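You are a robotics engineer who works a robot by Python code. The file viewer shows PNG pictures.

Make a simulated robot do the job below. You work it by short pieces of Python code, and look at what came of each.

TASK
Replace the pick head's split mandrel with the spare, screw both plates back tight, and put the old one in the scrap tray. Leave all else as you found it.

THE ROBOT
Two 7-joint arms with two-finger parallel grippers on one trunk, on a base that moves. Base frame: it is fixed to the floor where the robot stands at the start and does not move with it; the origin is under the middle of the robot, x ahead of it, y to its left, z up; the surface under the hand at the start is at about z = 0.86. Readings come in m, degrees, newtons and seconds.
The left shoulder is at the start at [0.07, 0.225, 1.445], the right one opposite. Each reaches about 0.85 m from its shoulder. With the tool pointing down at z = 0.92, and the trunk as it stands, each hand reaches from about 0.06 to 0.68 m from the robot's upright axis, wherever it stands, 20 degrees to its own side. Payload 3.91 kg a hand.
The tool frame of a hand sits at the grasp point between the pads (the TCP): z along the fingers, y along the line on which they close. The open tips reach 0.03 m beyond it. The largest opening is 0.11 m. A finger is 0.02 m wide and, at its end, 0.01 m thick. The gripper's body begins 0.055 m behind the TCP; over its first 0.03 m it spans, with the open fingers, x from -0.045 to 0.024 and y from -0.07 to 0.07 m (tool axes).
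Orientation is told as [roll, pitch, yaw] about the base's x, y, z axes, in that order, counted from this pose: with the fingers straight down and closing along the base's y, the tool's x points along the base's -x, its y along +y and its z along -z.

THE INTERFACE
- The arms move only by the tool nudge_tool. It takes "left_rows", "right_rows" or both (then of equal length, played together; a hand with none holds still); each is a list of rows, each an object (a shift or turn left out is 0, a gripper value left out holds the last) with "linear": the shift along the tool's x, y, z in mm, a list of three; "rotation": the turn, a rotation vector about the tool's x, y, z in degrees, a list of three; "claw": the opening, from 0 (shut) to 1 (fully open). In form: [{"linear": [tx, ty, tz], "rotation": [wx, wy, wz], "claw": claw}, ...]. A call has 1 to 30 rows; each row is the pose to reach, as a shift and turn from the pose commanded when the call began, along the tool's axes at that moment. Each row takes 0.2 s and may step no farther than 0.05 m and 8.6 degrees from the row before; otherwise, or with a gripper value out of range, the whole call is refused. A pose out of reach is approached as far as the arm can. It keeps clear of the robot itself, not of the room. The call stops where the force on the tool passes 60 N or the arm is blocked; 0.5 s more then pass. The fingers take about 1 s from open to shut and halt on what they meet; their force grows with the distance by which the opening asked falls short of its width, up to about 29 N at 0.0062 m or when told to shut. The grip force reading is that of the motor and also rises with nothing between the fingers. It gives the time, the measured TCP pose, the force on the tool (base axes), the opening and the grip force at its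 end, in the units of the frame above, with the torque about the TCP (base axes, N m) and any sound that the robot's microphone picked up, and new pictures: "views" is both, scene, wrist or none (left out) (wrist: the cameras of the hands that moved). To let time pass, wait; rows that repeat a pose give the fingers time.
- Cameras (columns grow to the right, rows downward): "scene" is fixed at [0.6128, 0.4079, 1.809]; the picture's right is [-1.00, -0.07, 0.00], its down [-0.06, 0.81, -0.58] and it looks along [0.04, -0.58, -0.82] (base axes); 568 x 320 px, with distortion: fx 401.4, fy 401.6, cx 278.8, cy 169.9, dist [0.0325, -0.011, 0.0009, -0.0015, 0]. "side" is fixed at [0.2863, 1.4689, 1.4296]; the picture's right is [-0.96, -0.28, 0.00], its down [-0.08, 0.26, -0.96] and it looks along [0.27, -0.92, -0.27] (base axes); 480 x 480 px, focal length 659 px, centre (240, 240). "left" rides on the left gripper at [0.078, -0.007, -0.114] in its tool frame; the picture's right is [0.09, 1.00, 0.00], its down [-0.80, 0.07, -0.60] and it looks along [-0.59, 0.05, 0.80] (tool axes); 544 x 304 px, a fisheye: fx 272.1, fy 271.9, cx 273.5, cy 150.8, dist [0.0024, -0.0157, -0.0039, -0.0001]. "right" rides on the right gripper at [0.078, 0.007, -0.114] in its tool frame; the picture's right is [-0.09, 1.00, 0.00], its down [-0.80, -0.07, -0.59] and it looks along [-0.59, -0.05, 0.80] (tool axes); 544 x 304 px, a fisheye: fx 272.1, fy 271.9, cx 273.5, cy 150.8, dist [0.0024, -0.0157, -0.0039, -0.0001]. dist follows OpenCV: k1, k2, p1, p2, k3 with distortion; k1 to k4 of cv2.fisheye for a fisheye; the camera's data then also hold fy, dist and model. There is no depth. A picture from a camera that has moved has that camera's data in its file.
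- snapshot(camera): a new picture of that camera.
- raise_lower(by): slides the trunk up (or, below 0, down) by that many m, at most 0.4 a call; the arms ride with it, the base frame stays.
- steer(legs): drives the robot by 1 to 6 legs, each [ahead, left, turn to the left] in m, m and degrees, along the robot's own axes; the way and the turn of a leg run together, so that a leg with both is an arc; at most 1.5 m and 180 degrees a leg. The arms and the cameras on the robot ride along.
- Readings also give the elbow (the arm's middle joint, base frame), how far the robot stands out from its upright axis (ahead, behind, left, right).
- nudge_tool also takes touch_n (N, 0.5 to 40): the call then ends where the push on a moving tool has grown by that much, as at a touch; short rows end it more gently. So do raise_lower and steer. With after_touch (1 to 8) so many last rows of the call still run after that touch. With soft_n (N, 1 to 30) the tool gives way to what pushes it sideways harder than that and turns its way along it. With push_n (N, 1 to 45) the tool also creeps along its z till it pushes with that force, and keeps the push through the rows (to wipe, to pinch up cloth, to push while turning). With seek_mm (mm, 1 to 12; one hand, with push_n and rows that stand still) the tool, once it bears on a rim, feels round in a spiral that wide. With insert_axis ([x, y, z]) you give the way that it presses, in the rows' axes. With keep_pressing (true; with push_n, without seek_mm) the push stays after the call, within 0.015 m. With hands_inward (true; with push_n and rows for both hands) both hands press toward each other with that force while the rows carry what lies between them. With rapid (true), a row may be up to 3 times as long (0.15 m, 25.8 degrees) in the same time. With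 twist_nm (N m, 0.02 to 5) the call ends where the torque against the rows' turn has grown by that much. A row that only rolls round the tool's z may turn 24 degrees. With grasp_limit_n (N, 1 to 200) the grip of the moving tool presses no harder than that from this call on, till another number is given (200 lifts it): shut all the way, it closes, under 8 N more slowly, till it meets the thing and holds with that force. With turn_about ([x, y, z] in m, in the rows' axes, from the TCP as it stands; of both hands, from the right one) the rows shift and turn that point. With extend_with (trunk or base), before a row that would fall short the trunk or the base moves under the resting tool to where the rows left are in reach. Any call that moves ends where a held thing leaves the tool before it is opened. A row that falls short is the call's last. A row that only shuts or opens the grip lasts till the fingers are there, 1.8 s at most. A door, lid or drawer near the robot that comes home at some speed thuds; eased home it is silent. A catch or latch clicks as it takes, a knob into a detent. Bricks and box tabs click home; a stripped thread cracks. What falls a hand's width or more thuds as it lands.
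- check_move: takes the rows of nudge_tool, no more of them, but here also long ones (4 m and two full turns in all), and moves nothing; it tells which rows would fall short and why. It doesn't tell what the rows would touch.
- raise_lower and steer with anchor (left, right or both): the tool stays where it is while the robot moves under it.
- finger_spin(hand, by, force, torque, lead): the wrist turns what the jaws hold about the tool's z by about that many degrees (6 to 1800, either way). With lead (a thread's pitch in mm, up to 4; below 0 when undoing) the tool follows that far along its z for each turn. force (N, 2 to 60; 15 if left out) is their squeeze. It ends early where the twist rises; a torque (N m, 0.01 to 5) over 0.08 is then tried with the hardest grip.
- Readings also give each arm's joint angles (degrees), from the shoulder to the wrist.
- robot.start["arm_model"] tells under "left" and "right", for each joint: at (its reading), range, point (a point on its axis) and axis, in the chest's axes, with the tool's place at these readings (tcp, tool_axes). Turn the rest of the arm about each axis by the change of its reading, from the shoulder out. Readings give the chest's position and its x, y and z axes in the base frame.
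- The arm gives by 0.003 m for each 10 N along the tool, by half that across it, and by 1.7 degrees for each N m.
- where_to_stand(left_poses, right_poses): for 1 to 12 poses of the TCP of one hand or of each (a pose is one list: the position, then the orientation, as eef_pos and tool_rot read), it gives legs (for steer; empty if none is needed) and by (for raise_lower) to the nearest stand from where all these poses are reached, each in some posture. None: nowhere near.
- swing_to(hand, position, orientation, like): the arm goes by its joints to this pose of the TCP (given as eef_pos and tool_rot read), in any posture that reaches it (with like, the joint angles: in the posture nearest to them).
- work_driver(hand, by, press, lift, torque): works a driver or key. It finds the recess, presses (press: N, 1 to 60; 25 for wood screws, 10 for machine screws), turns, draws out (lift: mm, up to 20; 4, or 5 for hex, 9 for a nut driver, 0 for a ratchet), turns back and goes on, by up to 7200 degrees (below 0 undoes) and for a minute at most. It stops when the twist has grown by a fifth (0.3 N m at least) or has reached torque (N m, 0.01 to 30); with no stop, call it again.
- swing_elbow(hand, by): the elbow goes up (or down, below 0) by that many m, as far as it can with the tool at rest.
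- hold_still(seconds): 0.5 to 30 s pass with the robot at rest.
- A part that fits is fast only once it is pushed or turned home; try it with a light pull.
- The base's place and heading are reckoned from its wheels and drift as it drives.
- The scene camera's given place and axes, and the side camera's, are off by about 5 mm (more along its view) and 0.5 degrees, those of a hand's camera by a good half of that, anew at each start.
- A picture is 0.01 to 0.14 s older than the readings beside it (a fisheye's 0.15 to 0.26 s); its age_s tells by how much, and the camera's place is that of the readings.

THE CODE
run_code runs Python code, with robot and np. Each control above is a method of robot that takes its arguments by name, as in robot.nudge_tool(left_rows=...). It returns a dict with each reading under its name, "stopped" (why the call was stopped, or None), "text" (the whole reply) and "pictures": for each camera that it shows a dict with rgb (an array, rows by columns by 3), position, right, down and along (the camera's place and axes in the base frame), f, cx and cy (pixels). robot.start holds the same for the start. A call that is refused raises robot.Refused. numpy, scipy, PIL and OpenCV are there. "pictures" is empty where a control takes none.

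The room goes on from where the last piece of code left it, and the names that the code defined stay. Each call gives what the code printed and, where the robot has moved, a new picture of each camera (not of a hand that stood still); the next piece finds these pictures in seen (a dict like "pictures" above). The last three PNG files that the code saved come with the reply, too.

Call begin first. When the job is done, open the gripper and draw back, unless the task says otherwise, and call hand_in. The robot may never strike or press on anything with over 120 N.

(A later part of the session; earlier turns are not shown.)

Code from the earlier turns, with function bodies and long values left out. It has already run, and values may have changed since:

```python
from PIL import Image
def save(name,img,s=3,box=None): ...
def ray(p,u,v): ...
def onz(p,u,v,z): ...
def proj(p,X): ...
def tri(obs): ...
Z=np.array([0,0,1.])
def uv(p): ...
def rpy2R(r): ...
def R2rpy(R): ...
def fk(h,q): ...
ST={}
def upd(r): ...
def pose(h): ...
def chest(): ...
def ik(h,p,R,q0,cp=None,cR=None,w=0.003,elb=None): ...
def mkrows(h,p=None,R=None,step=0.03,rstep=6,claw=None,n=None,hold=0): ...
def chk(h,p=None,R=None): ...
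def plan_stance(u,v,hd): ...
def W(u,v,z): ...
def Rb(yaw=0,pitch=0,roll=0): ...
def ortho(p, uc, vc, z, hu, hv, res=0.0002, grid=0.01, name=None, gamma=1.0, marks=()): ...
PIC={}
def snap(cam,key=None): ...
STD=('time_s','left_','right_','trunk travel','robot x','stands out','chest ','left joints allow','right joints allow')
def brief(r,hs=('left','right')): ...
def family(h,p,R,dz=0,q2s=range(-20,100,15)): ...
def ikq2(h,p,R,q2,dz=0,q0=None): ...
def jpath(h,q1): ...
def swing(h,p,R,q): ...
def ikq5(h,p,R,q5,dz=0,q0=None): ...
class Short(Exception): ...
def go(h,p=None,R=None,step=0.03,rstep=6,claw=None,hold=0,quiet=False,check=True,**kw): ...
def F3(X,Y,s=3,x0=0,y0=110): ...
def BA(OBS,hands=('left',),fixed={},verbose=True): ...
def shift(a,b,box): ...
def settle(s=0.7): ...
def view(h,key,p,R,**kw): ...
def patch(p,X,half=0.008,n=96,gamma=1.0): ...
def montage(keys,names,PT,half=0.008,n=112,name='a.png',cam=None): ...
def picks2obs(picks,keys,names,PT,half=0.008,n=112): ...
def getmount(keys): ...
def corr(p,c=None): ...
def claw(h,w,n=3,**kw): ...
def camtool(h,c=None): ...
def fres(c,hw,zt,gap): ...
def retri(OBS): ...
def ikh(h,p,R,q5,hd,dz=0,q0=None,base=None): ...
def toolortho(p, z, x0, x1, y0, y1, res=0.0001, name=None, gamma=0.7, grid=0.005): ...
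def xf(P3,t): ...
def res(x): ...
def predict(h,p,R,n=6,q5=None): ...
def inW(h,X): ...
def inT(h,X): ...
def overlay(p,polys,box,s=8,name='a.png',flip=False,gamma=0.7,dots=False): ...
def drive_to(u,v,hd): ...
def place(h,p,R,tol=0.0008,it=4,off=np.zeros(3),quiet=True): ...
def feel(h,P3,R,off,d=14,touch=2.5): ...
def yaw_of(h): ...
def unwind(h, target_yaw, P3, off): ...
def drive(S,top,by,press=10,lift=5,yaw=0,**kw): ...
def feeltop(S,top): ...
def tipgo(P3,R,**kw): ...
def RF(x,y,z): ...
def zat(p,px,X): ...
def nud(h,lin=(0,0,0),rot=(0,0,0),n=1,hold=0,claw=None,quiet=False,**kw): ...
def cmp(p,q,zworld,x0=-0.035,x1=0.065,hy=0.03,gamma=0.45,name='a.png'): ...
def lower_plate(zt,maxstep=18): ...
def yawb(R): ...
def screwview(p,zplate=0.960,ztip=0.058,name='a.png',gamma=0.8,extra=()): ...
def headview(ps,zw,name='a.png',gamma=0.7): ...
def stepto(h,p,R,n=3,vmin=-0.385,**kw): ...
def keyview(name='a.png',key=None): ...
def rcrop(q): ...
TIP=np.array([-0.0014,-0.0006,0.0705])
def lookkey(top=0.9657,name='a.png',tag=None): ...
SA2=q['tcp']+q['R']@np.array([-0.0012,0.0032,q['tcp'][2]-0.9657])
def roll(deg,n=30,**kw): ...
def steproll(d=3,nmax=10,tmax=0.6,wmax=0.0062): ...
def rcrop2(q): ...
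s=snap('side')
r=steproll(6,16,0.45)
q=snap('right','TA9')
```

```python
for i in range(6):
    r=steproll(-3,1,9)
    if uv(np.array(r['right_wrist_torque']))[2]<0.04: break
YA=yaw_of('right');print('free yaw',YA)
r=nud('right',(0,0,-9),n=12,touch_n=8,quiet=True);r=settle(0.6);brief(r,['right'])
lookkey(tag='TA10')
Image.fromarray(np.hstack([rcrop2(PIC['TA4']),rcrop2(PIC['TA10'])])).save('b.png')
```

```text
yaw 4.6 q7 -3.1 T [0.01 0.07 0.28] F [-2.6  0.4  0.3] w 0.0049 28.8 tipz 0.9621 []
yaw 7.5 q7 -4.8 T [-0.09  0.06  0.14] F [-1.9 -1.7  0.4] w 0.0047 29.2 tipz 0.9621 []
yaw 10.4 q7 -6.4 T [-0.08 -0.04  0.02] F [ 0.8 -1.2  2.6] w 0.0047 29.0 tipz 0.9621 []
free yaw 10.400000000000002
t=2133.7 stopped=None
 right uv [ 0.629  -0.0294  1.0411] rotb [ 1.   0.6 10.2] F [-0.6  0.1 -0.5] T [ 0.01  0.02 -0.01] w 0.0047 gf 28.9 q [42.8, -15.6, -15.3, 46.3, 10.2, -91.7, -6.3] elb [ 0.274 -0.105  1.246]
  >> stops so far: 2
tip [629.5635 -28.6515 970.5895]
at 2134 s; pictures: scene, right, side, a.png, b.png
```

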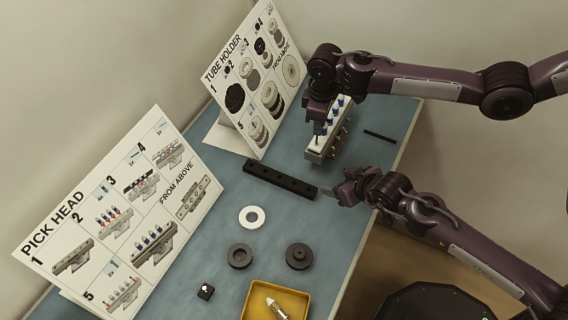

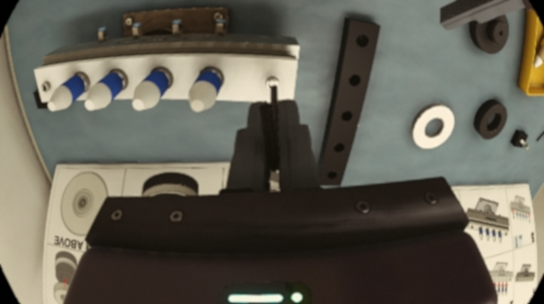

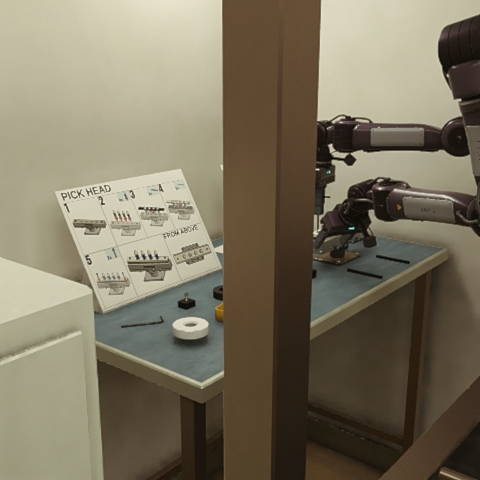

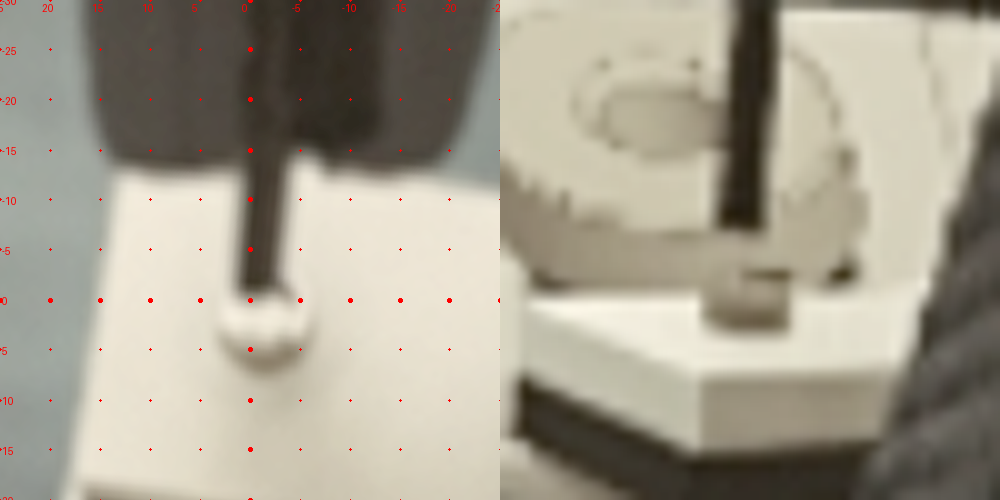

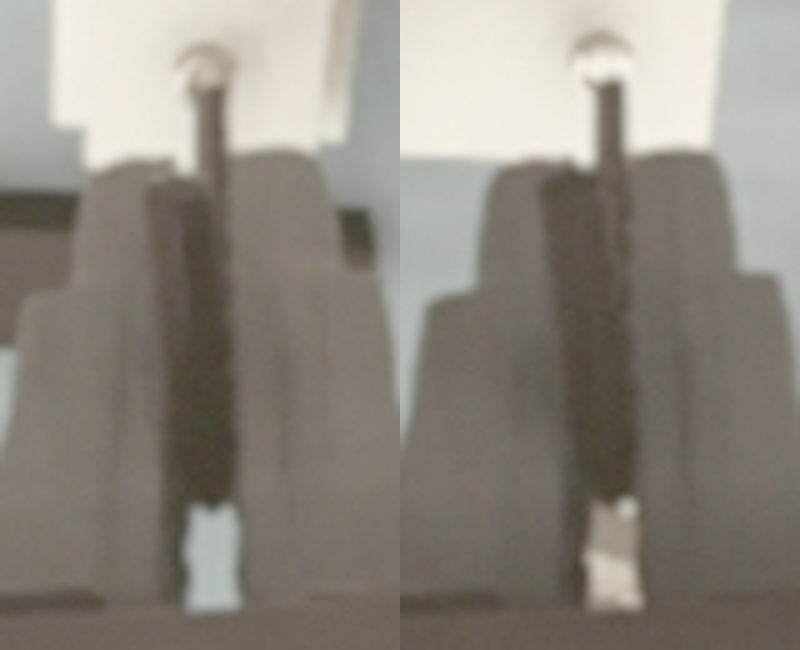

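```python
TIP=np.array([-0.0011,-0.0006,0.0705])
tipgo(np.array([SA2[0],SA2[1],0.985]),Rb(40),step=0.012,quiet=True)
tipgo(W(0.57,-0.045,0.985),Rb(60),step=0.02,quiet=True)
tipgo(W(0.57,-0.245,0.985),Rb(90),step=0.02)
SB2=W(0.6354,-0.2450,0.9657)
r=tipgo(np.array([SB2[0],SB2[1],0.982]),Rb(100),step=0.012);r=settle(0.8);brief(r,['right'])
lookkey(tag='TB0')
```

```text
t=2139.7 stopped=None
 right uv [ 0.5662 -0.2471  1.0528] rotb [ 0.   0.  89.6] F [0.5 0.  0. ] T [ 0.02 -0.01 -0.01] w 0.0047 gf 29.2 q [29.8, -2.0, 12.3, 72.2, -36.5, -103.4, -71.2] elb [ 0.224 -0.177  1.194]
  >> stops so far: 2
t=2141.5 stopped=None
 right uv [ 0.6354 -0.2444  1.0538] rotb [ -0.2  -0.1 100.3] F [-0.5  0.2 -0.3] T [0.01 0.   0.01] w 0.0047 gf 28.8 q [45.9, 2.6, 5.0, 46.6, -35.2, -92.6, -78.1] elb [ 0.283 -0.208  1.252]
  >> stops so far: 2
t=2142.3 stopped=None
 right uv [ 0.6357 -0.2445  1.0538] rotb [ -0.2  -0.1 100.2] F [-0.5 -0.2 -0.3] T [-0.   -0.02 -0.01] w 0.0047 gf 29.1 q [45.9, 2.6, 5.0, 46.6, -35.2, -92.6, -78.1] elb [ 0.283 -0.208  1.252]
  >> stops so far: 2
tip [ 636.271  -243.1567  983.3046]
at 2142 s; pictures: scene, right, side, a.png
```

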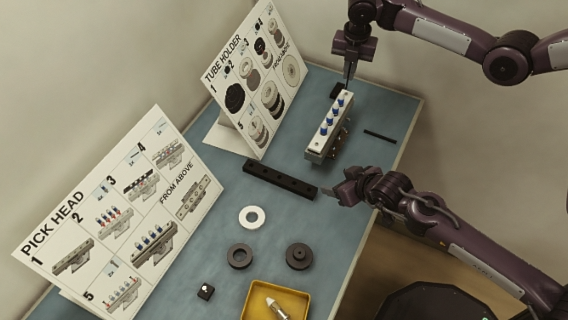

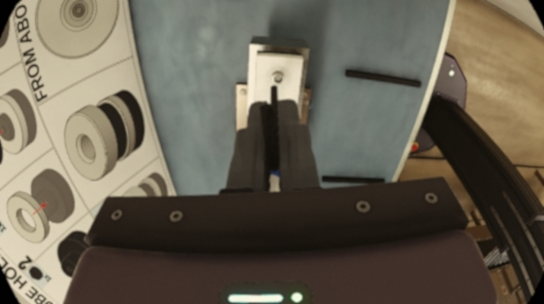

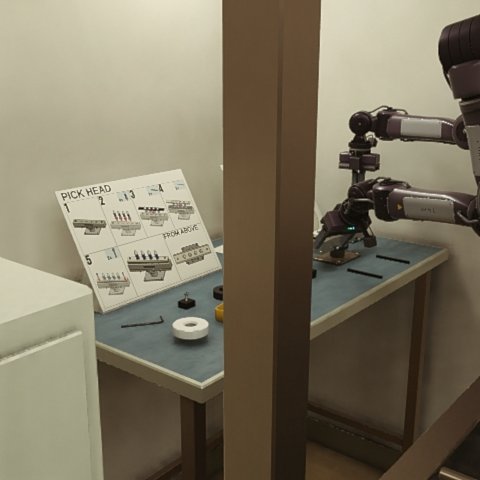

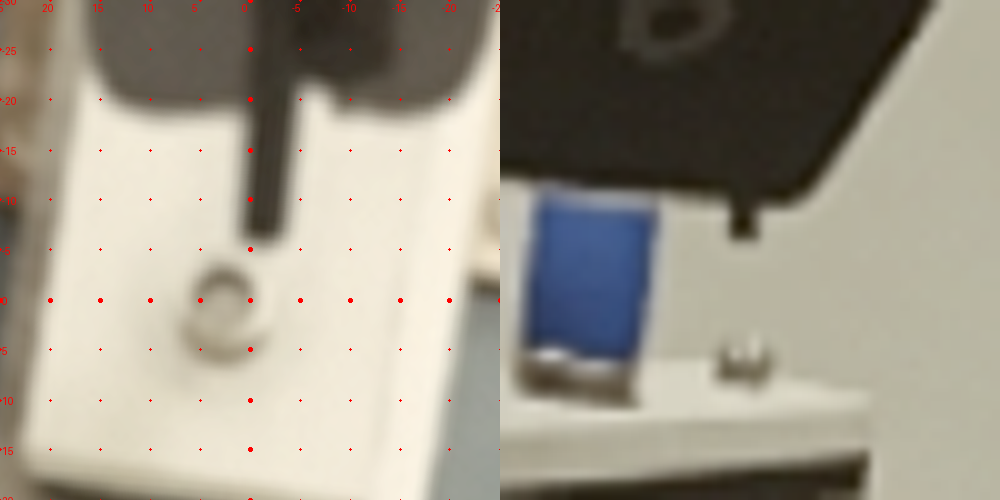

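```python
r=nud('right',(1.2,3.2,11.0),n=8,touch_n=3,quiet=True);r=settle(0.7);brief(r,['right'])
lookkey(tag='TB1')
```

```text
t=2144.9 stopped=None
 right uv [ 0.6338 -0.246   1.0439] rotb [ -0.2  -0.1 100.2] F [-0.4  0.  -0.5] T [-0.02  0.01  0.02] w 0.0047 gf 28.6 q [45.2, 3.0, 4.4, 46.1, -35.0, -91.2, -78.0] elb [ 0.282 -0.211  1.245]
  >> stops so far: 2
tip [ 634.3959 -244.6175  973.4046]
at 2145 s; pictures: scene, right, side, a.png
```

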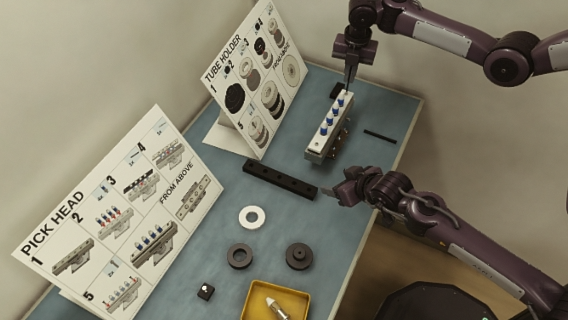

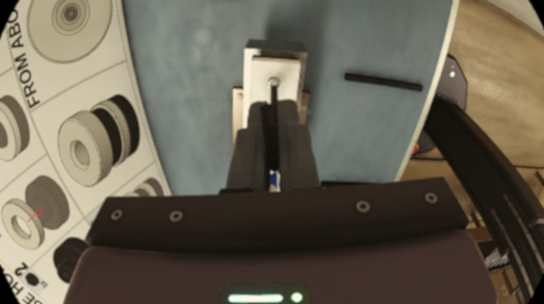

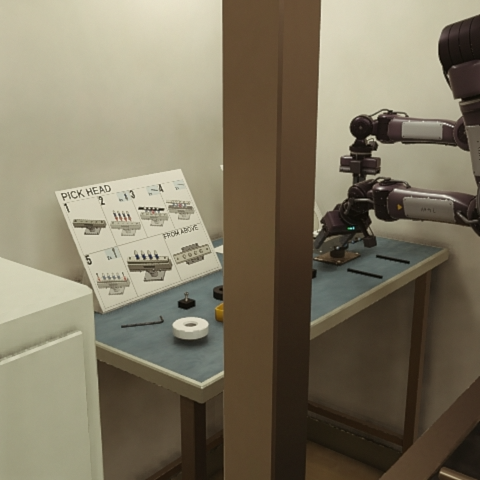

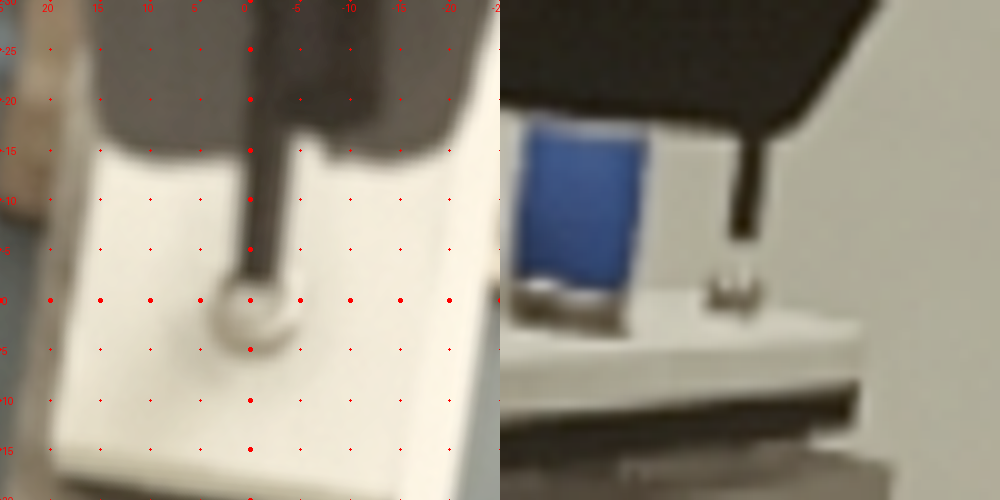

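```python
r=nud('right',(0,0.1,10),n=22,touch_n=5,quiet=True);r=settle(0.7);brief(r,['right'])
lookkey(tag='TB2',name='b.png')
r=roll(66,push_n=7,twist_nm=0.2)
r=settle(0.6)
lookkey(tag='TB3')
```

```text
t=2149.8 stopped=stopped in row 22 (right hand): the force on the tool changed by as much as was asked; the commanded pose now lies on the row's line, as far along as the tool got
 right uv [ 0.634  -0.2439  1.0362] rotb [ -0.1  -0.2 100.3] F [-0.3  0.2  0.7] T [0.02 0.03 0.03] w 0.0047 gf 28.8 q [45.5, 3.4, 3.6, 44.6, -34.6, -89.8, -78.2] elb [ 0.283 -0.212  1.246]
  >> stops so far: 2
  >> stopped in row 22 (right hand): the force on the tool changed by as much as was asked; the commanded pose now lies on the row's line, as far along as the tool got
t=2150.5 stopped=None
 right uv [ 0.6335 -0.2461  1.0364] rotb [ -0.5  -0.2 100.3] F [1.3 0.1 0.5] T [-0.01 -0.09  0.01] w 0.0047 gf 28.6 q [44.9, 3.3, 3.8, 45.5, -34.9, -89.9, -78.0] elb [ 0.279 -0.211  1.245]
  >> stops so far: 2
tip [ 634.4592 -244.5481  965.9122]
t=2157.6 stopped=None
 right uv [ 0.633  -0.2448  1.0331] rotb [-0.3 -0.1 34.8] F [-1.  -0.8  6.1] T [0.05 0.   0.15] w 0.0045 gf 28.9 q [41.9, 0.6, 0.5, 50.0, -3.8, -91.4, -39.4] elb [ 0.272 -0.196  1.234]
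  >> stops so far: 2
   tip [ 634.5079 -244.9017  962.6061]
tip [ 634.6478 -245.1067  962.6099]
at 2158 s; pictures: scene, right, side, b.png, a.png
```

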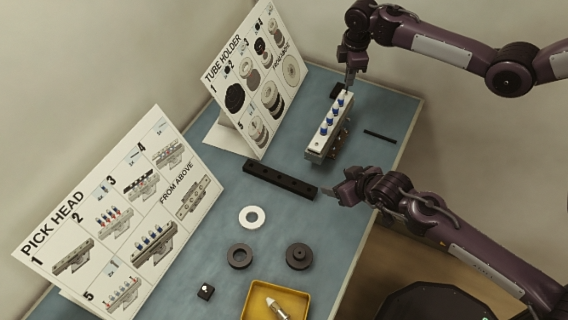

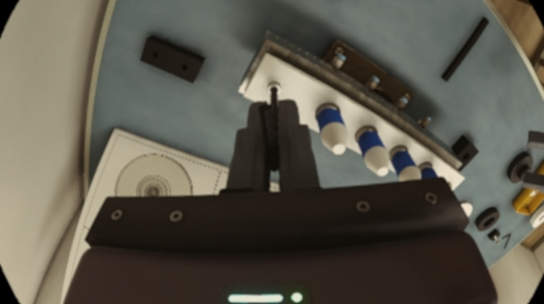

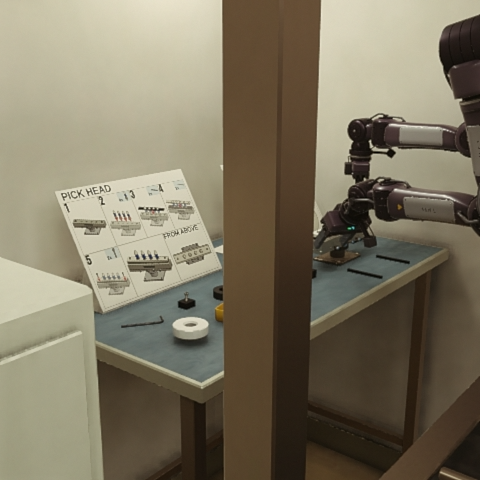

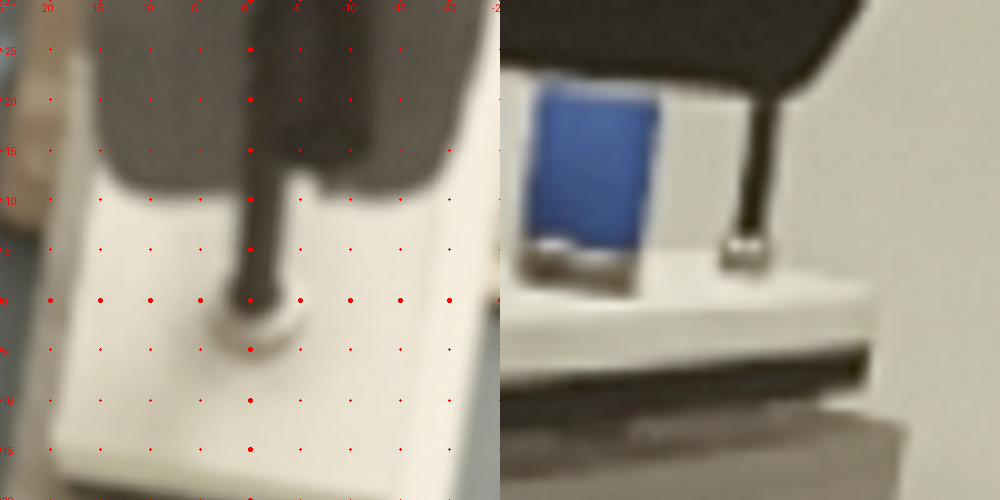

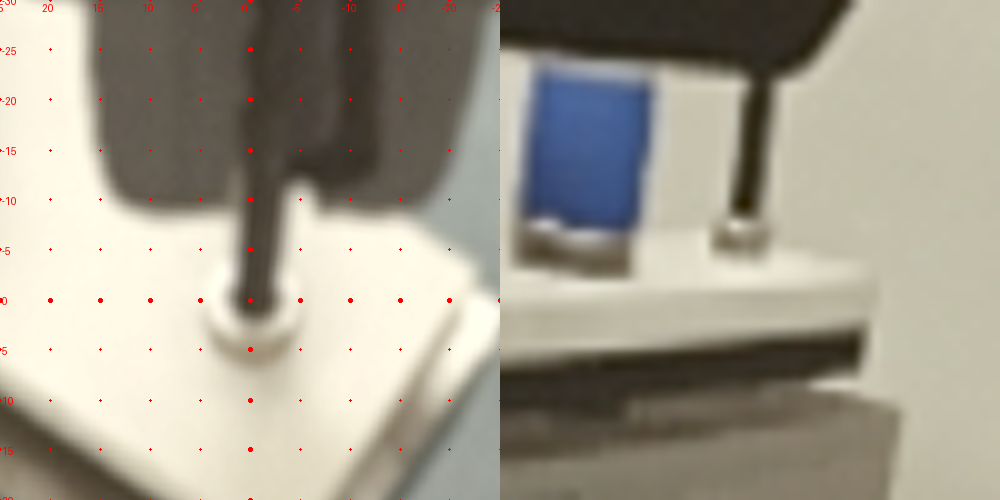

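```python
def steproll(d=3,nmax=10,tmax=0.6,wmax=0.0062,q7max=-12):
    for i in range(nmax):
        if d>0 and ST['right_joint angles'][6]>q7max: print('roll room used');break
        r=nud('right',(0,0,0),rot=(0,0,d),n=2,hold=3,quiet=True,turn_about=[float(a) for a in TIP])
        T=uv(np.array(r['right_wrist_torque']));F=uv(np.array(r['right_force']))
        ex=[l for l in r['text'].split('\n') if not l.startswith(STD) and 'stops so far' not in l]
        print('yaw %.1f q7 %.1f'%(yaw_of('right'),r['right_joint angles'][6]),'T',np.round(T,2),'F',np.round(F,1),'w',r['right_grip_width'],r['right_gripper_force'],'tipz %.4f'%inW('right',TIP)[0][2],ex)
        if r['stopped'] or abs(T[2])>tmax or r['right_grip_width']>wmax or np.hypot(F[0],F[1])>12: break
    return ST
r=steproll(6,9,0.45)
```

```text
yaw 28.6 q7 -35.9 T [-0.02  0.    0.16] F [-0.4 -1.1  5.9] w 0.0045 28.7 tipz 0.9626 []
yaw 22.5 q7 -32.2 T [-0.05  0.03  0.18] F [ 0.7 -0.3  6.5] w 0.0045 29.1 tipz 0.9626 []
yaw 16.5 q7 -28.8 T [ 0.03 -0.02  0.2 ] F [ 1.6 -1.   5.8] w 0.0045 29.5 tipz 0.9626 []
yaw 10.8 q7 -25.4 T [-0.    0.01  0.18] F [ 1.3 -0.4  4.1] w 0.0045 29.3 tipz 0.9626 []
yaw 4.4 q7 -21.7 T [-0.08 -0.02  0.21] F [ 0.7 -2.   4.7] w 0.0045 28.5 tipz 0.9625 []
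yaw -1.1 q7 -18.5 T [-0.1  -0.04  0.24] F [ 3.  -2.5  3.9] w 0.0045 28.9 tipz 0.9625 []
yaw -7.6 q7 -14.9 T [-0.01 -0.08  0.25] F [ 1.7 -1.7  3. ] w 0.0046 29.1 tipz 0.9625 []
yaw -13.4 q7 -11.5 T [-0.02 -0.05  0.22] F [ 2.1 -0.6  6.5] w 0.0046 29.4 tipz 0.9625 []
roll room used
at 2167 s; pictures: scene, right, side
```

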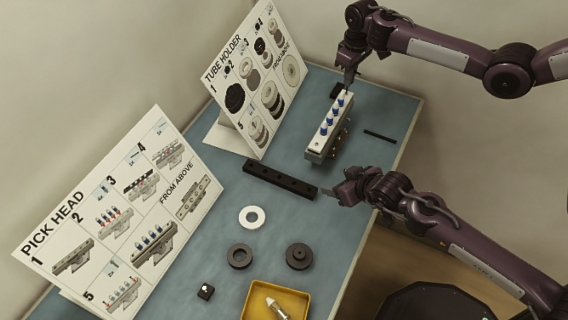

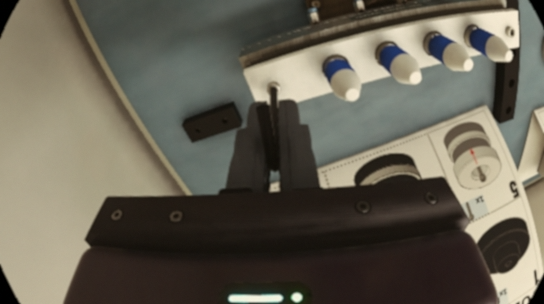

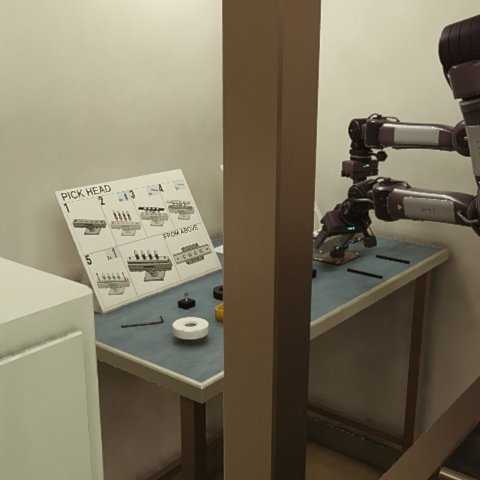

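```python
def rewind(back=120,tag=None):
    S=np.mean([inW('right',TIP)[0]],0)
    for i in range(8):
        steproll(-2.5,1,9,1)
        if uv(np.array(ST['right_wrist_torque']))[2]<0.05: break
    y=yaw_of('right');print('free yaw',y)
    r=nud('right',(0,0,-10),n=10,touch_n=8,quiet=True)
    assert not r['stopped']
    P3=np.array([S[0],S[1],0.9745])
    tipgo(P3,Rb(y+back/2),quiet=True);tipgo(P3,Rb(y+back+2),quiet=True)
    place('right',P3-Z*0.003,Rb(y+back+2),off=TIP,tol=0.001,it=2);brief(settle(0.5),['right'])
    lookkey(tag=tag)
rewind(120,'TB4')
```

```text
yaw -11.3 q7 -12.3 T [-0.12  0.    0.06] F [-1.2 -0.5  7.4] w 0.0045 28.7 tipz 0.9624 []
yaw -8.7 q7 -13.7 T [-0.13  0.15 -0.01] F [-2.8 -2.   5.8] w 0.0045 29.4 tipz 0.9624 []
free yaw -8.700000000000005
place err [-2.9  2.5  0.2] iters 2
t=2180.1 stopped=None
 right uv [ 0.6311 -0.2431  1.0423] rotb [  0.4   0.1 113.4] F [-0.  -0.7 -0.8] T [0.02 0.01 0.03] w 0.0046 gf 29.3 q [46.9, 3.9, 3.5, 43.2, -43.0, -90.3, -83.3] elb [ 0.285 -0.216  1.253]
  >> stops so far: 2
tip [ 630.8332 -242.1476  971.7957]
at 2180 s; pictures: scene, right, side, a.png
```

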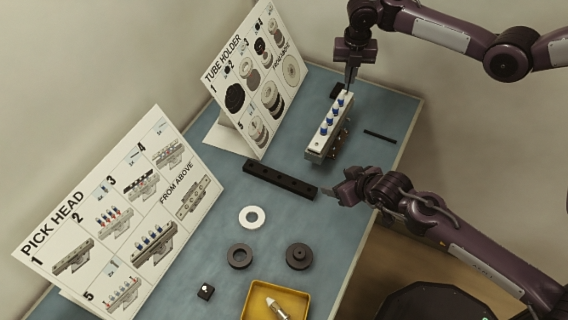

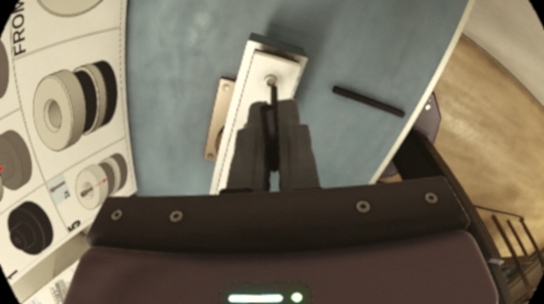

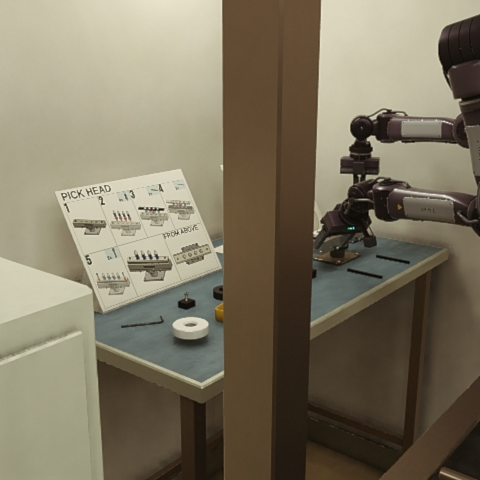

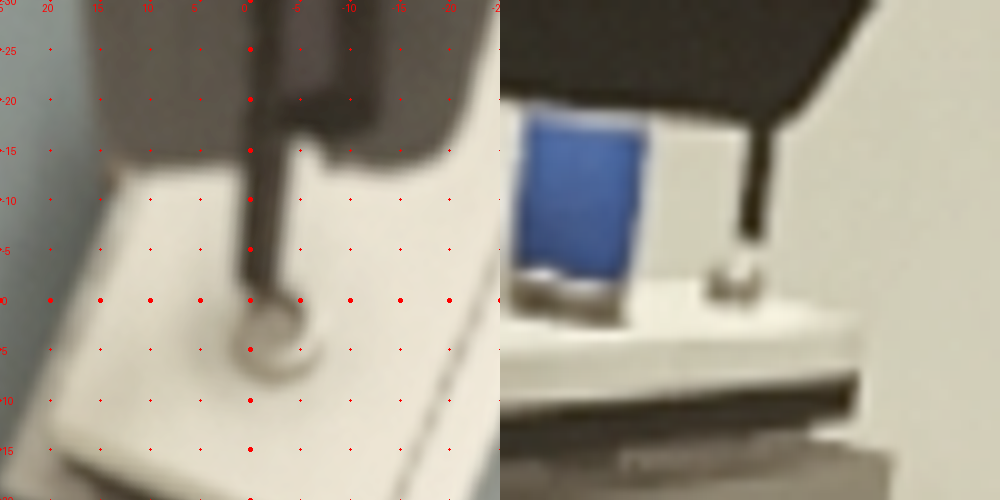

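```python
r=nud('right',(2.7,-2.0,1.5),n=4,touch_n=3,quiet=True);r=settle(0.7);brief(r,['right'])
lookkey(tag='TB5')
```

```text
t=2182.0 stopped=None
 right uv [ 0.6353 -0.2454  1.0402] rotb [  0.4   0.1 113.4] F [-0.3  0.1 -0.4] T [-0.01 -0.   -0.01] w 0.0046 gf 28.6 q [47.9, 4.3, 2.5, 41.2, -42.1, -89.0, -83.9] elb [ 0.287 -0.219  1.257]
  >> stops so far: 2
tip [ 634.9998 -244.4906  969.6957]
at 2182 s; pictures: scene, side, a.png
```

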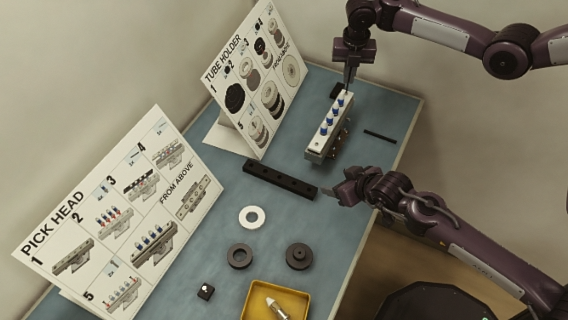

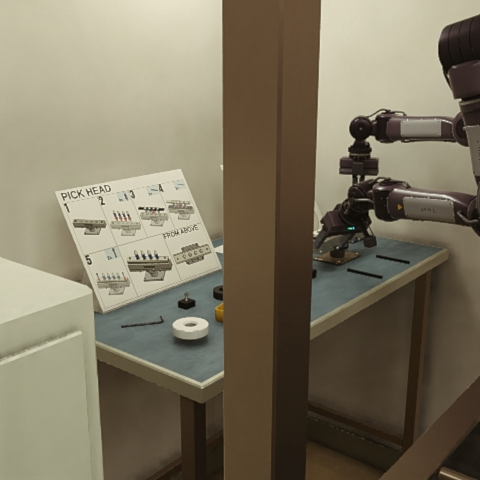

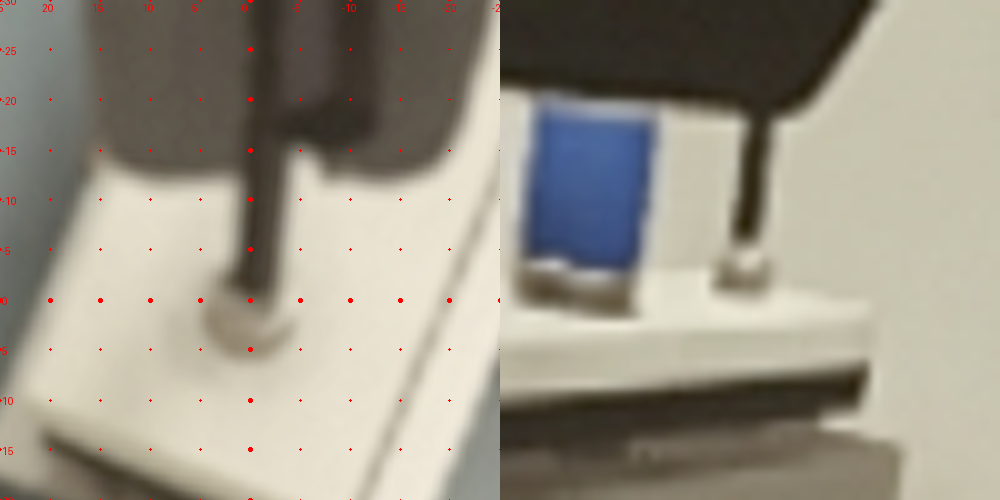

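```python
r=nud('right',(0.3,0.6,0),n=1,quiet=True)
r=nud('right',(0,0,10),n=20,touch_n=5,quiet=True);r=settle(0.5);print('tip',uv(inW('right',TIP)[0])*1000,uv(np.array(r['right_force'])))
r=roll(20,n=20,push_n=7,twist_nm=0.18)
r=settle(0.6)
lookkey(tag='TB6')
```

```text
t=2186.5 stopped=stopped in row 19 (right hand): the force on the tool changed by as much as was asked; the commanded pose now lies on the row's line, as far along as the tool got
 right uv [ 0.6353 -0.2459  1.0333] rotb [  0.2  -0.1 113.5] F [-0.2  2.2  1.2] T [ 0.13 -0.04 -0.03] w 0.0046 gf 29.0 q [48.1, 4.7, 1.8, 39.8, -41.5, -87.6, -84.3] elb [ 0.293 -0.219  1.26 ]
  >> stops so far: 2
  >> stopped in row 19 (right hand): the force on the tool changed by as much as was asked; the commanded pose now lies on the row's line, as far along as the tool got
tip [ 635.0294 -244.6439  962.8011] [0.1669 2.1406 1.1   ]
t=2189.1 stopped=stopped in row 7 (right hand): the torque grew by the amount asked; the commanded pose is now the measured one
 right uv [ 0.6351 -0.2464  1.0336] rotb [  0.3  -0.2 108.3] F [-1.7  1.8  1.5] T [0.08 0.01 0.14] w 0.0048 gf 29.0 q [47.7, 4.4, 2.3, 40.5, -39.5, -88.0, -81.3] elb [ 0.288 -0.218  1.258]
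  >> stops so far: 2
  >> stopped in row 7 (right hand): the torque grew by the amount asked; the commanded pose is now the measured one
t=2189.1 stopped=stopped in row 7 (right hand): the torque grew by the amount asked; the commanded pose is now the measured one
 right uv [ 0.6351 -0.2464  1.0336] rotb [  0.3  -0.2 108.3] F [-1.7  1.8  1.5] T [0.08 0.01 0.14] w 0.0048 gf 29.0 q [47.7, 4.4, 2.3, 40.5, -39.5, -88.0, -81.3] elb [ 0.288 -0.218  1.258]
  >> stops so far: 2
  >> stopped in row 7 (right hand): the torque grew by the amount asked; the commanded pose is now the measured one
   tip [ 634.8507 -245.0516  963.1021]
tip [ 634.852  -245.0763  963.0999]
at 2190 s; pictures: scene, right, side, a.png
```

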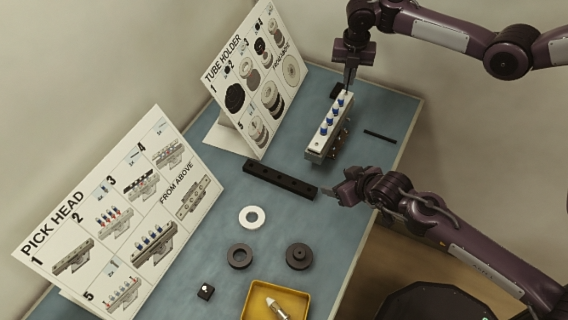

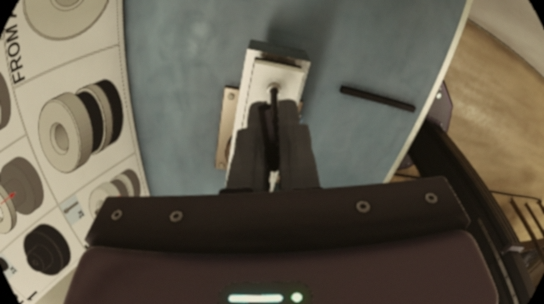

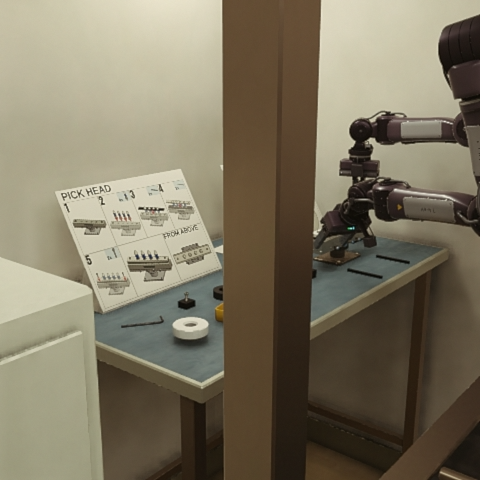

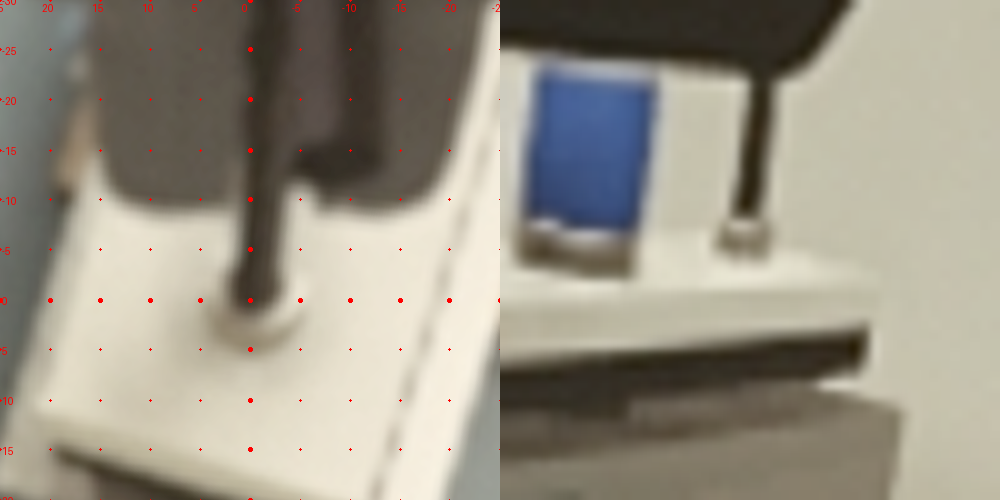

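```python
r=nud('right',(0,0,1.5),n=2,hold=2,quiet=True)
r=steproll(5,24,0.62,wmax=0.0072)
q=snap('right','TB7')
Image.fromarray(np.hstack([rcrop2(PIC['TB6']),rcrop2(q)])).save('b.png')
```

```text
yaw 103.5 q7 -78.3 T [-0.05  0.1   0.26] F [-0.6  1.1  3.9] w 0.0049 28.8 tipz 0.9631 []
yaw 98.3 q7 -75.2 T [0.12 0.15 0.26] F [-2.1  1.9  4. ] w 0.0047 28.8 tipz 0.9630 []
yaw 93.7 q7 -72.4 T [-0.03  0.1   0.26] F [-2.2  1.3  3.8] w 0.0047 28.5 tipz 0.9635 []
yaw 88.4 q7 -69.3 T [-0.02  0.13  0.29] F [-1.3  2.4  2.1] w 0.0047 28.8 tipz 0.9635 []
yaw 83.6 q7 -66.4 T [-0.05  0.1   0.33] F [-0.3  1.1  1.4] w 0.0047 28.9 tipz 0.9635 []
yaw 78.5 q7 -63.5 T [-0.09  0.15  0.34] F [-3.5  0.2  5.8] w 0.0048 28.9 tipz 0.9635 []
yaw 73.4 q7 -60.4 T [0.   0.17 0.29] F [-1.9  0.2  3.2] w 0.0048 29.1 tipz 0.9635 []
yaw 68.9 q7 -57.8 T [-0.03  0.22  0.33] F [-1.   0.5  5.4] w 0.0048 28.6 tipz 0.9627 []
yaw 63.9 q7 -54.8 T [-0.    0.21  0.37] F [-1.1  1.   2.6] w 0.0051 29.0 tipz 0.9627 []
yaw 58.7 q7 -52.0 T [-0.05  0.29  0.33] F [-2.   1.   4.6] w 0.0052 28.8 tipz 0.9627 []
yaw 53.7 q7 -48.9 T [0.05 0.29 0.34] F [-1.9  0.6  3.5] w 0.0058 28.8 tipz 0.9627 []
yaw 48.8 q7 -46.0 T [0.05 0.4  0.35] F [-3.  -0.   5.1] w 0.0058 28.8 tipz 0.9626 []
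yaw 43.8 q7 -43.1 T [0.02 0.38 0.37] F [-1.5 -0.1  5.2] w 0.0058 28.8 tipz 0.9621 []
yaw 38.8 q7 -40.2 T [0.07 0.35 0.38] F [-2.  -0.6  4.1] w 0.0058 28.6 tipz 0.9621 []
yaw 33.6 q7 -37.2 T [0.11 0.31 0.38] F [-2.2 -0.5  4. ] w 0.0059 28.8 tipz 0.9621 []
yaw 28.9 q7 -34.5 T [0.21 0.34 0.35] F [-0.7  1.3  3.4] w 0.0065 28.9 tipz 0.9621 []
yaw 23.6 q7 -31.3 T [0.27 0.21 0.38] F [-1.9 -0.2  2.8] w 0.0072 28.8 tipz 0.9623 []
yaw 18.7 q7 -28.5 T [0.26 0.21 0.35] F [0.5 0.6 2.9] w 0.0082 28.9 tipz 0.9623 []
at 2211 s; pictures: scene, right, side, b.png
```

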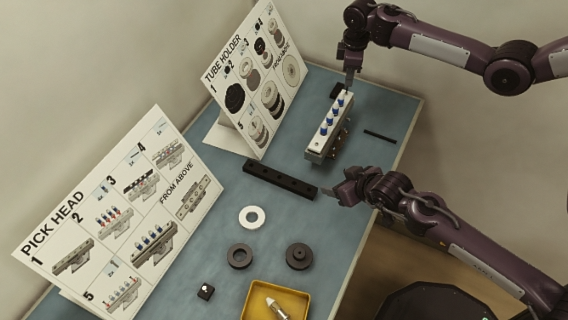

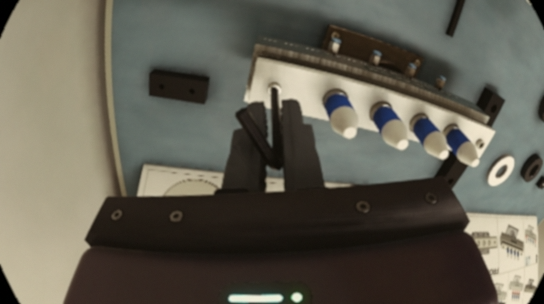

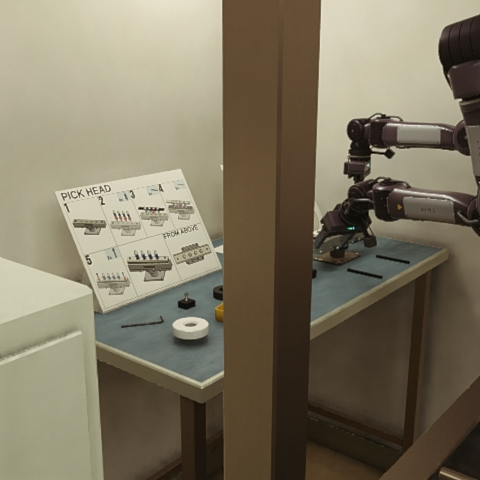

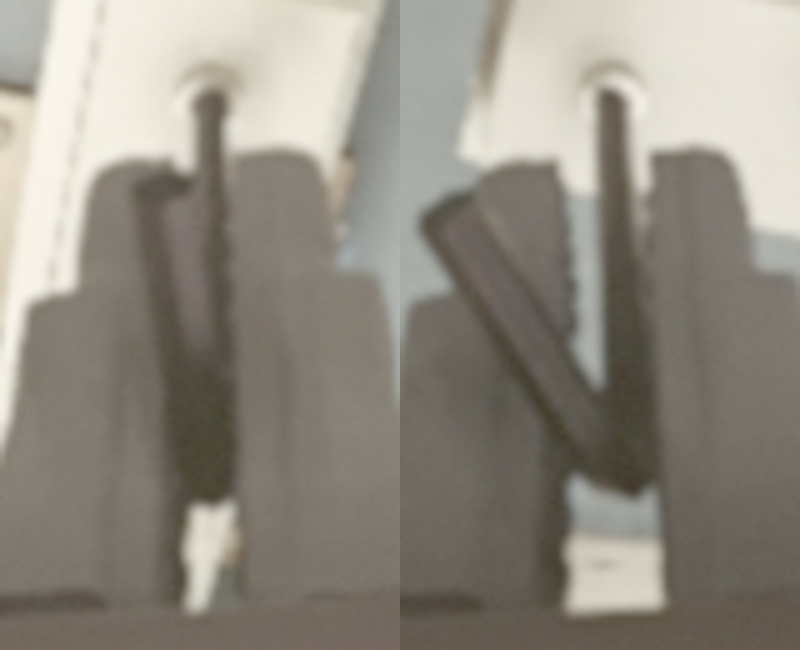

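```python
r=steproll(-4,11,0.6,wmax=0.009)
q=snap('right','TB8')
Image.fromarray(np.hstack([rcrop2(PIC['TB6']),rcrop2(q)])).save('b.png')
```

```text
yaw 22.6 q7 -30.7 T [0.31 0.12 0.29] F [1.2 0.5 3. ] w 0.0073 29.3 tipz 0.9616 []
yaw 26.5 q7 -32.9 T [0.28 0.19 0.31] F [-0.3  0.4  5.6] w 0.0063 29.3 tipz 0.9616 []
yaw 30.5 q7 -35.2 T [0.21 0.07 0.29] F [2.2 0.4 4.2] w 0.0054 29.2 tipz 0.9616 []
yaw 34.4 q7 -37.2 T [0.11 0.04 0.2 ] F [1.7 1.7 2.8] w 0.0048 28.5 tipz 0.9634 []
yaw 38.2 q7 -39.4 T [0.06 0.12 0.1 ] F [-0.9  1.3  4.6] w 0.0045 28.7 tipz 0.9634 []
yaw 41.5 q7 -41.3 T [ 0.17  0.09 -0.01] F [-1.   2.2  7.1] w 0.0045 29.4 tipz 0.9634 []
yaw 45.9 q7 -43.9 T [0.18 0.   0.  ] F [-0.6  2.8  5.8] w 0.0043 29.5 tipz 0.9630 []
yaw 49.9 q7 -45.8 T [ 0.11  0.06 -0.01] F [-1.1  1.1  4.5] w 0.0043 29.4 tipz 0.9636 []
yaw 53.6 q7 -47.9 T [ 0.13  0.02 -0.07] F [-0.3  1.5  4.8] w 0.0043 28.7 tipz 0.9636 []
yaw 57.6 q7 -50.2 T [ 0.02  0.01 -0.27] F [-0.3  2.   4.3] w 0.0047 29.5 tipz 0.9633 []
yaw 61.3 q7 -52.1 T [-0.1  -0.02 -0.29] F [0.5 1.9 4.2] w 0.005 29.1 tipz 0.9632 []
at 2223 s; pictures: scene, right, side, b.png
```

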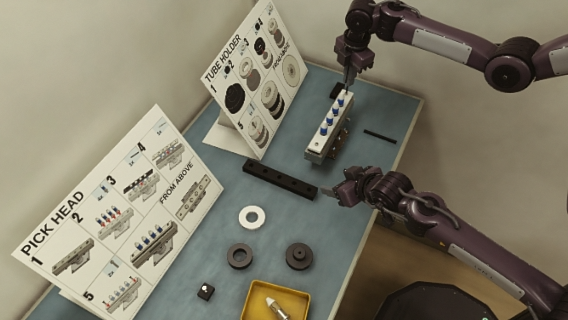

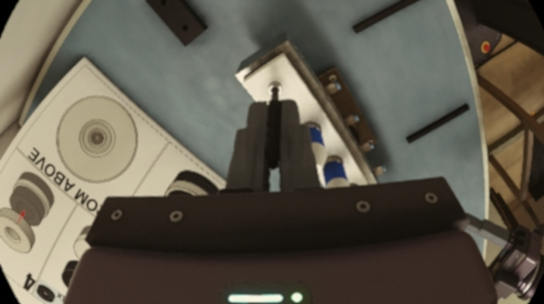

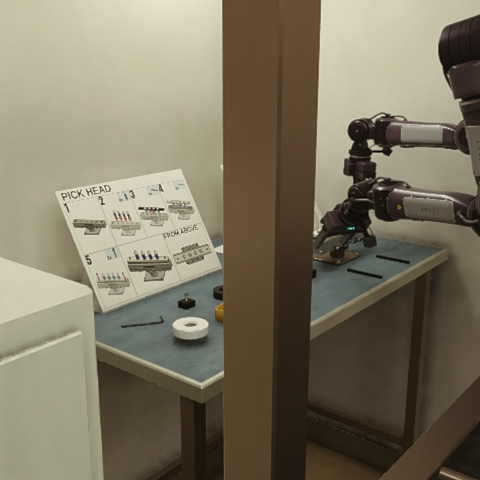

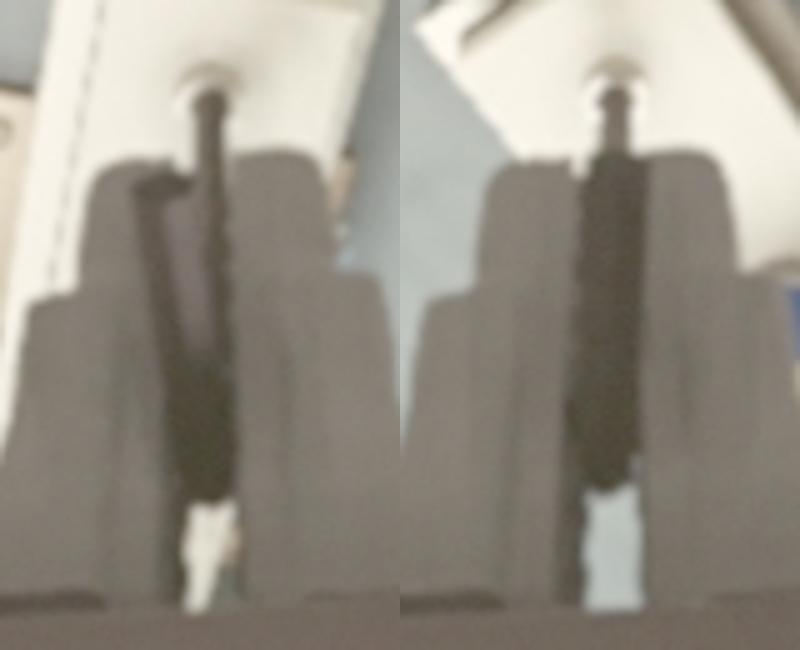

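```python
r=steproll(-4,3,0.6,wmax=0.007)
q=snap('right','TB9')
Image.fromarray(np.hstack([rcrop2(PIC['TB8']),rcrop2(q)])).save('b.png')
```

```text
yaw 65.0 q7 -54.2 T [-0.11 -0.02 -0.31] F [0.5 2.2 4.1] w 0.0051 28.8 tipz 0.9632 []
yaw 69.4 q7 -56.6 T [-0.11 -0.11 -0.26] F [-0.3  1.7  4.4] w 0.0051 29.2 tipz 0.9632 []
yaw 73.4 q7 -59.0 T [-0.07 -0.11 -0.3 ] F [-0.6  1.4  3.3] w 0.0051 29.3 tipz 0.9632 []
at 2226 s; pictures: scene, right, side, b.png
```

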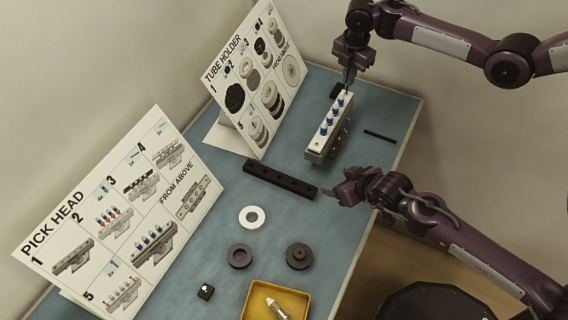

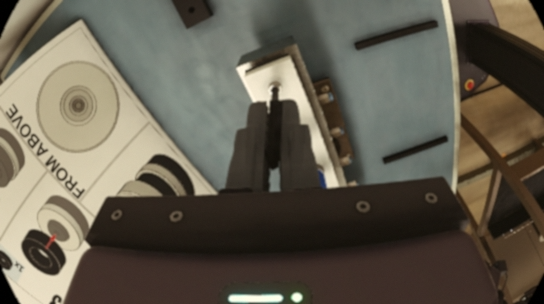

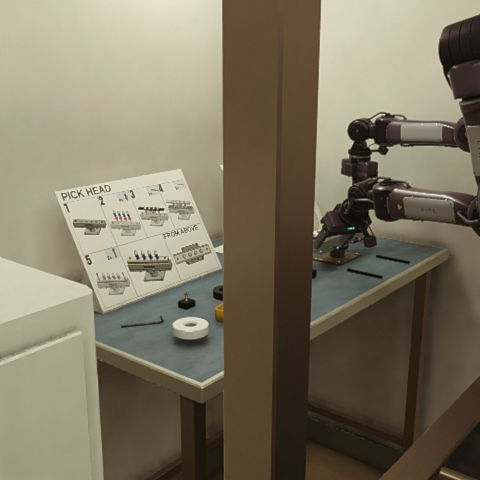

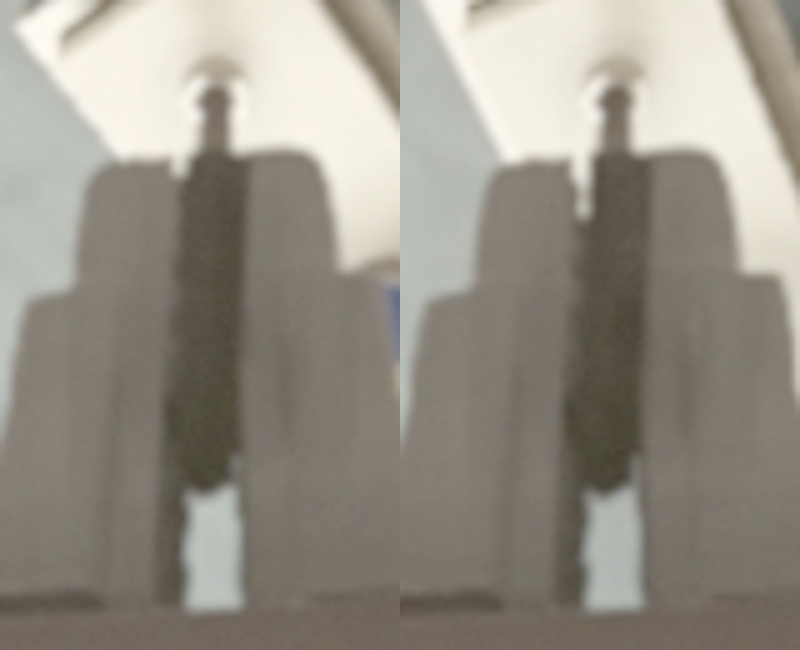

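```python
r=steproll(6,9,0.62,wmax=0.0058)
for i in range(10):
    steproll(-3,1,9,1)
    if uv(np.array(ST['right_wrist_torque']))[2]<0.05: break
YB=yaw_of('right');print('free yaw',YB)
SB2=inW('right',TIP)[0];print(uv(SB2))
r=nud('right',(0,0,-12),n=10,touch_n=8,quiet=True);r=settle(0.5);brief(r,['right'])
lookkey(tag='TB10')
```

```text
yaw 67.8 q7 -55.8 T [ 0.07 -0.02 -0.07] F [1.4 2.  3.1] w 0.0048 28.7 tipz 0.9632 []
yaw 62.1 q7 -52.4 T [ 0.09 -0.01  0.04] F [-0.9  1.3  3.7] w 0.0048 29.5 tipz 0.9632 []
yaw 55.9 q7 -49.0 T [0.08 0.04 0.05] F [-0.2  1.1  3.5] w 0.0048 28.6 tipz 0.9632 []
yaw 50.1 q7 -45.4 T [0.05 0.12 0.13] F [-1.1  1.2  3. ] w 0.0048 29.3 tipz 0.9639 []
yaw 44.6 q7 -42.2 T [0.11 0.19 0.3 ] F [0.5 1.1 3.9] w 0.0052 28.9 tipz 0.9631 []
yaw 38.8 q7 -38.8 T [0.07 0.31 0.34] F [-1.6  0.4  3.4] w 0.0059 28.7 tipz 0.9631 []
yaw 41.3 q7 -40.3 T [0.09 0.16 0.24] F [-0.7  2.5  2.7] w 0.0055 29.0 tipz 0.9631 []
yaw 44.3 q7 -41.8 T [0.1  0.11 0.19] F [-0.4  1.5  2.9] w 0.0052 28.9 tipz 0.9631 []
yaw 47.2 q7 -43.5 T [0.18 0.06 0.13] F [-1.2  2.5  3.3] w 0.0049 29.2 tipz 0.9631 []
yaw 49.9 q7 -45.1 T [ 0.16 -0.01  0.07] F [0.7 1.8 2.2] w 0.0048 29.5 tipz 0.9631 []
yaw 52.9 q7 -46.8 T [ 0.09 -0.03  0.04] F [0.6 1.7 3.2] w 0.0048 29.0 tipz 0.9636 []
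free yaw 52.900000000000006
[ 0.6352 -0.2443  0.9636]
t=2241.0 stopped=None
 right uv [ 0.6333 -0.2454  1.0438] rotb [ 0.1  0.  53. ] F [ 0.6  0.1 -0.1] T [ 0.01 -0.01  0.  ] w 0.0046 gf 29.4 q [42.9, 1.4, 2.7, 50.2, -16.9, -93.0, -46.6] elb [ 0.273 -0.203  1.237]
  >> stops so far: 2
tip [ 634.3621 -244.8158  973.2991]
at 2241 s; pictures: scene, right, side, a.png
```

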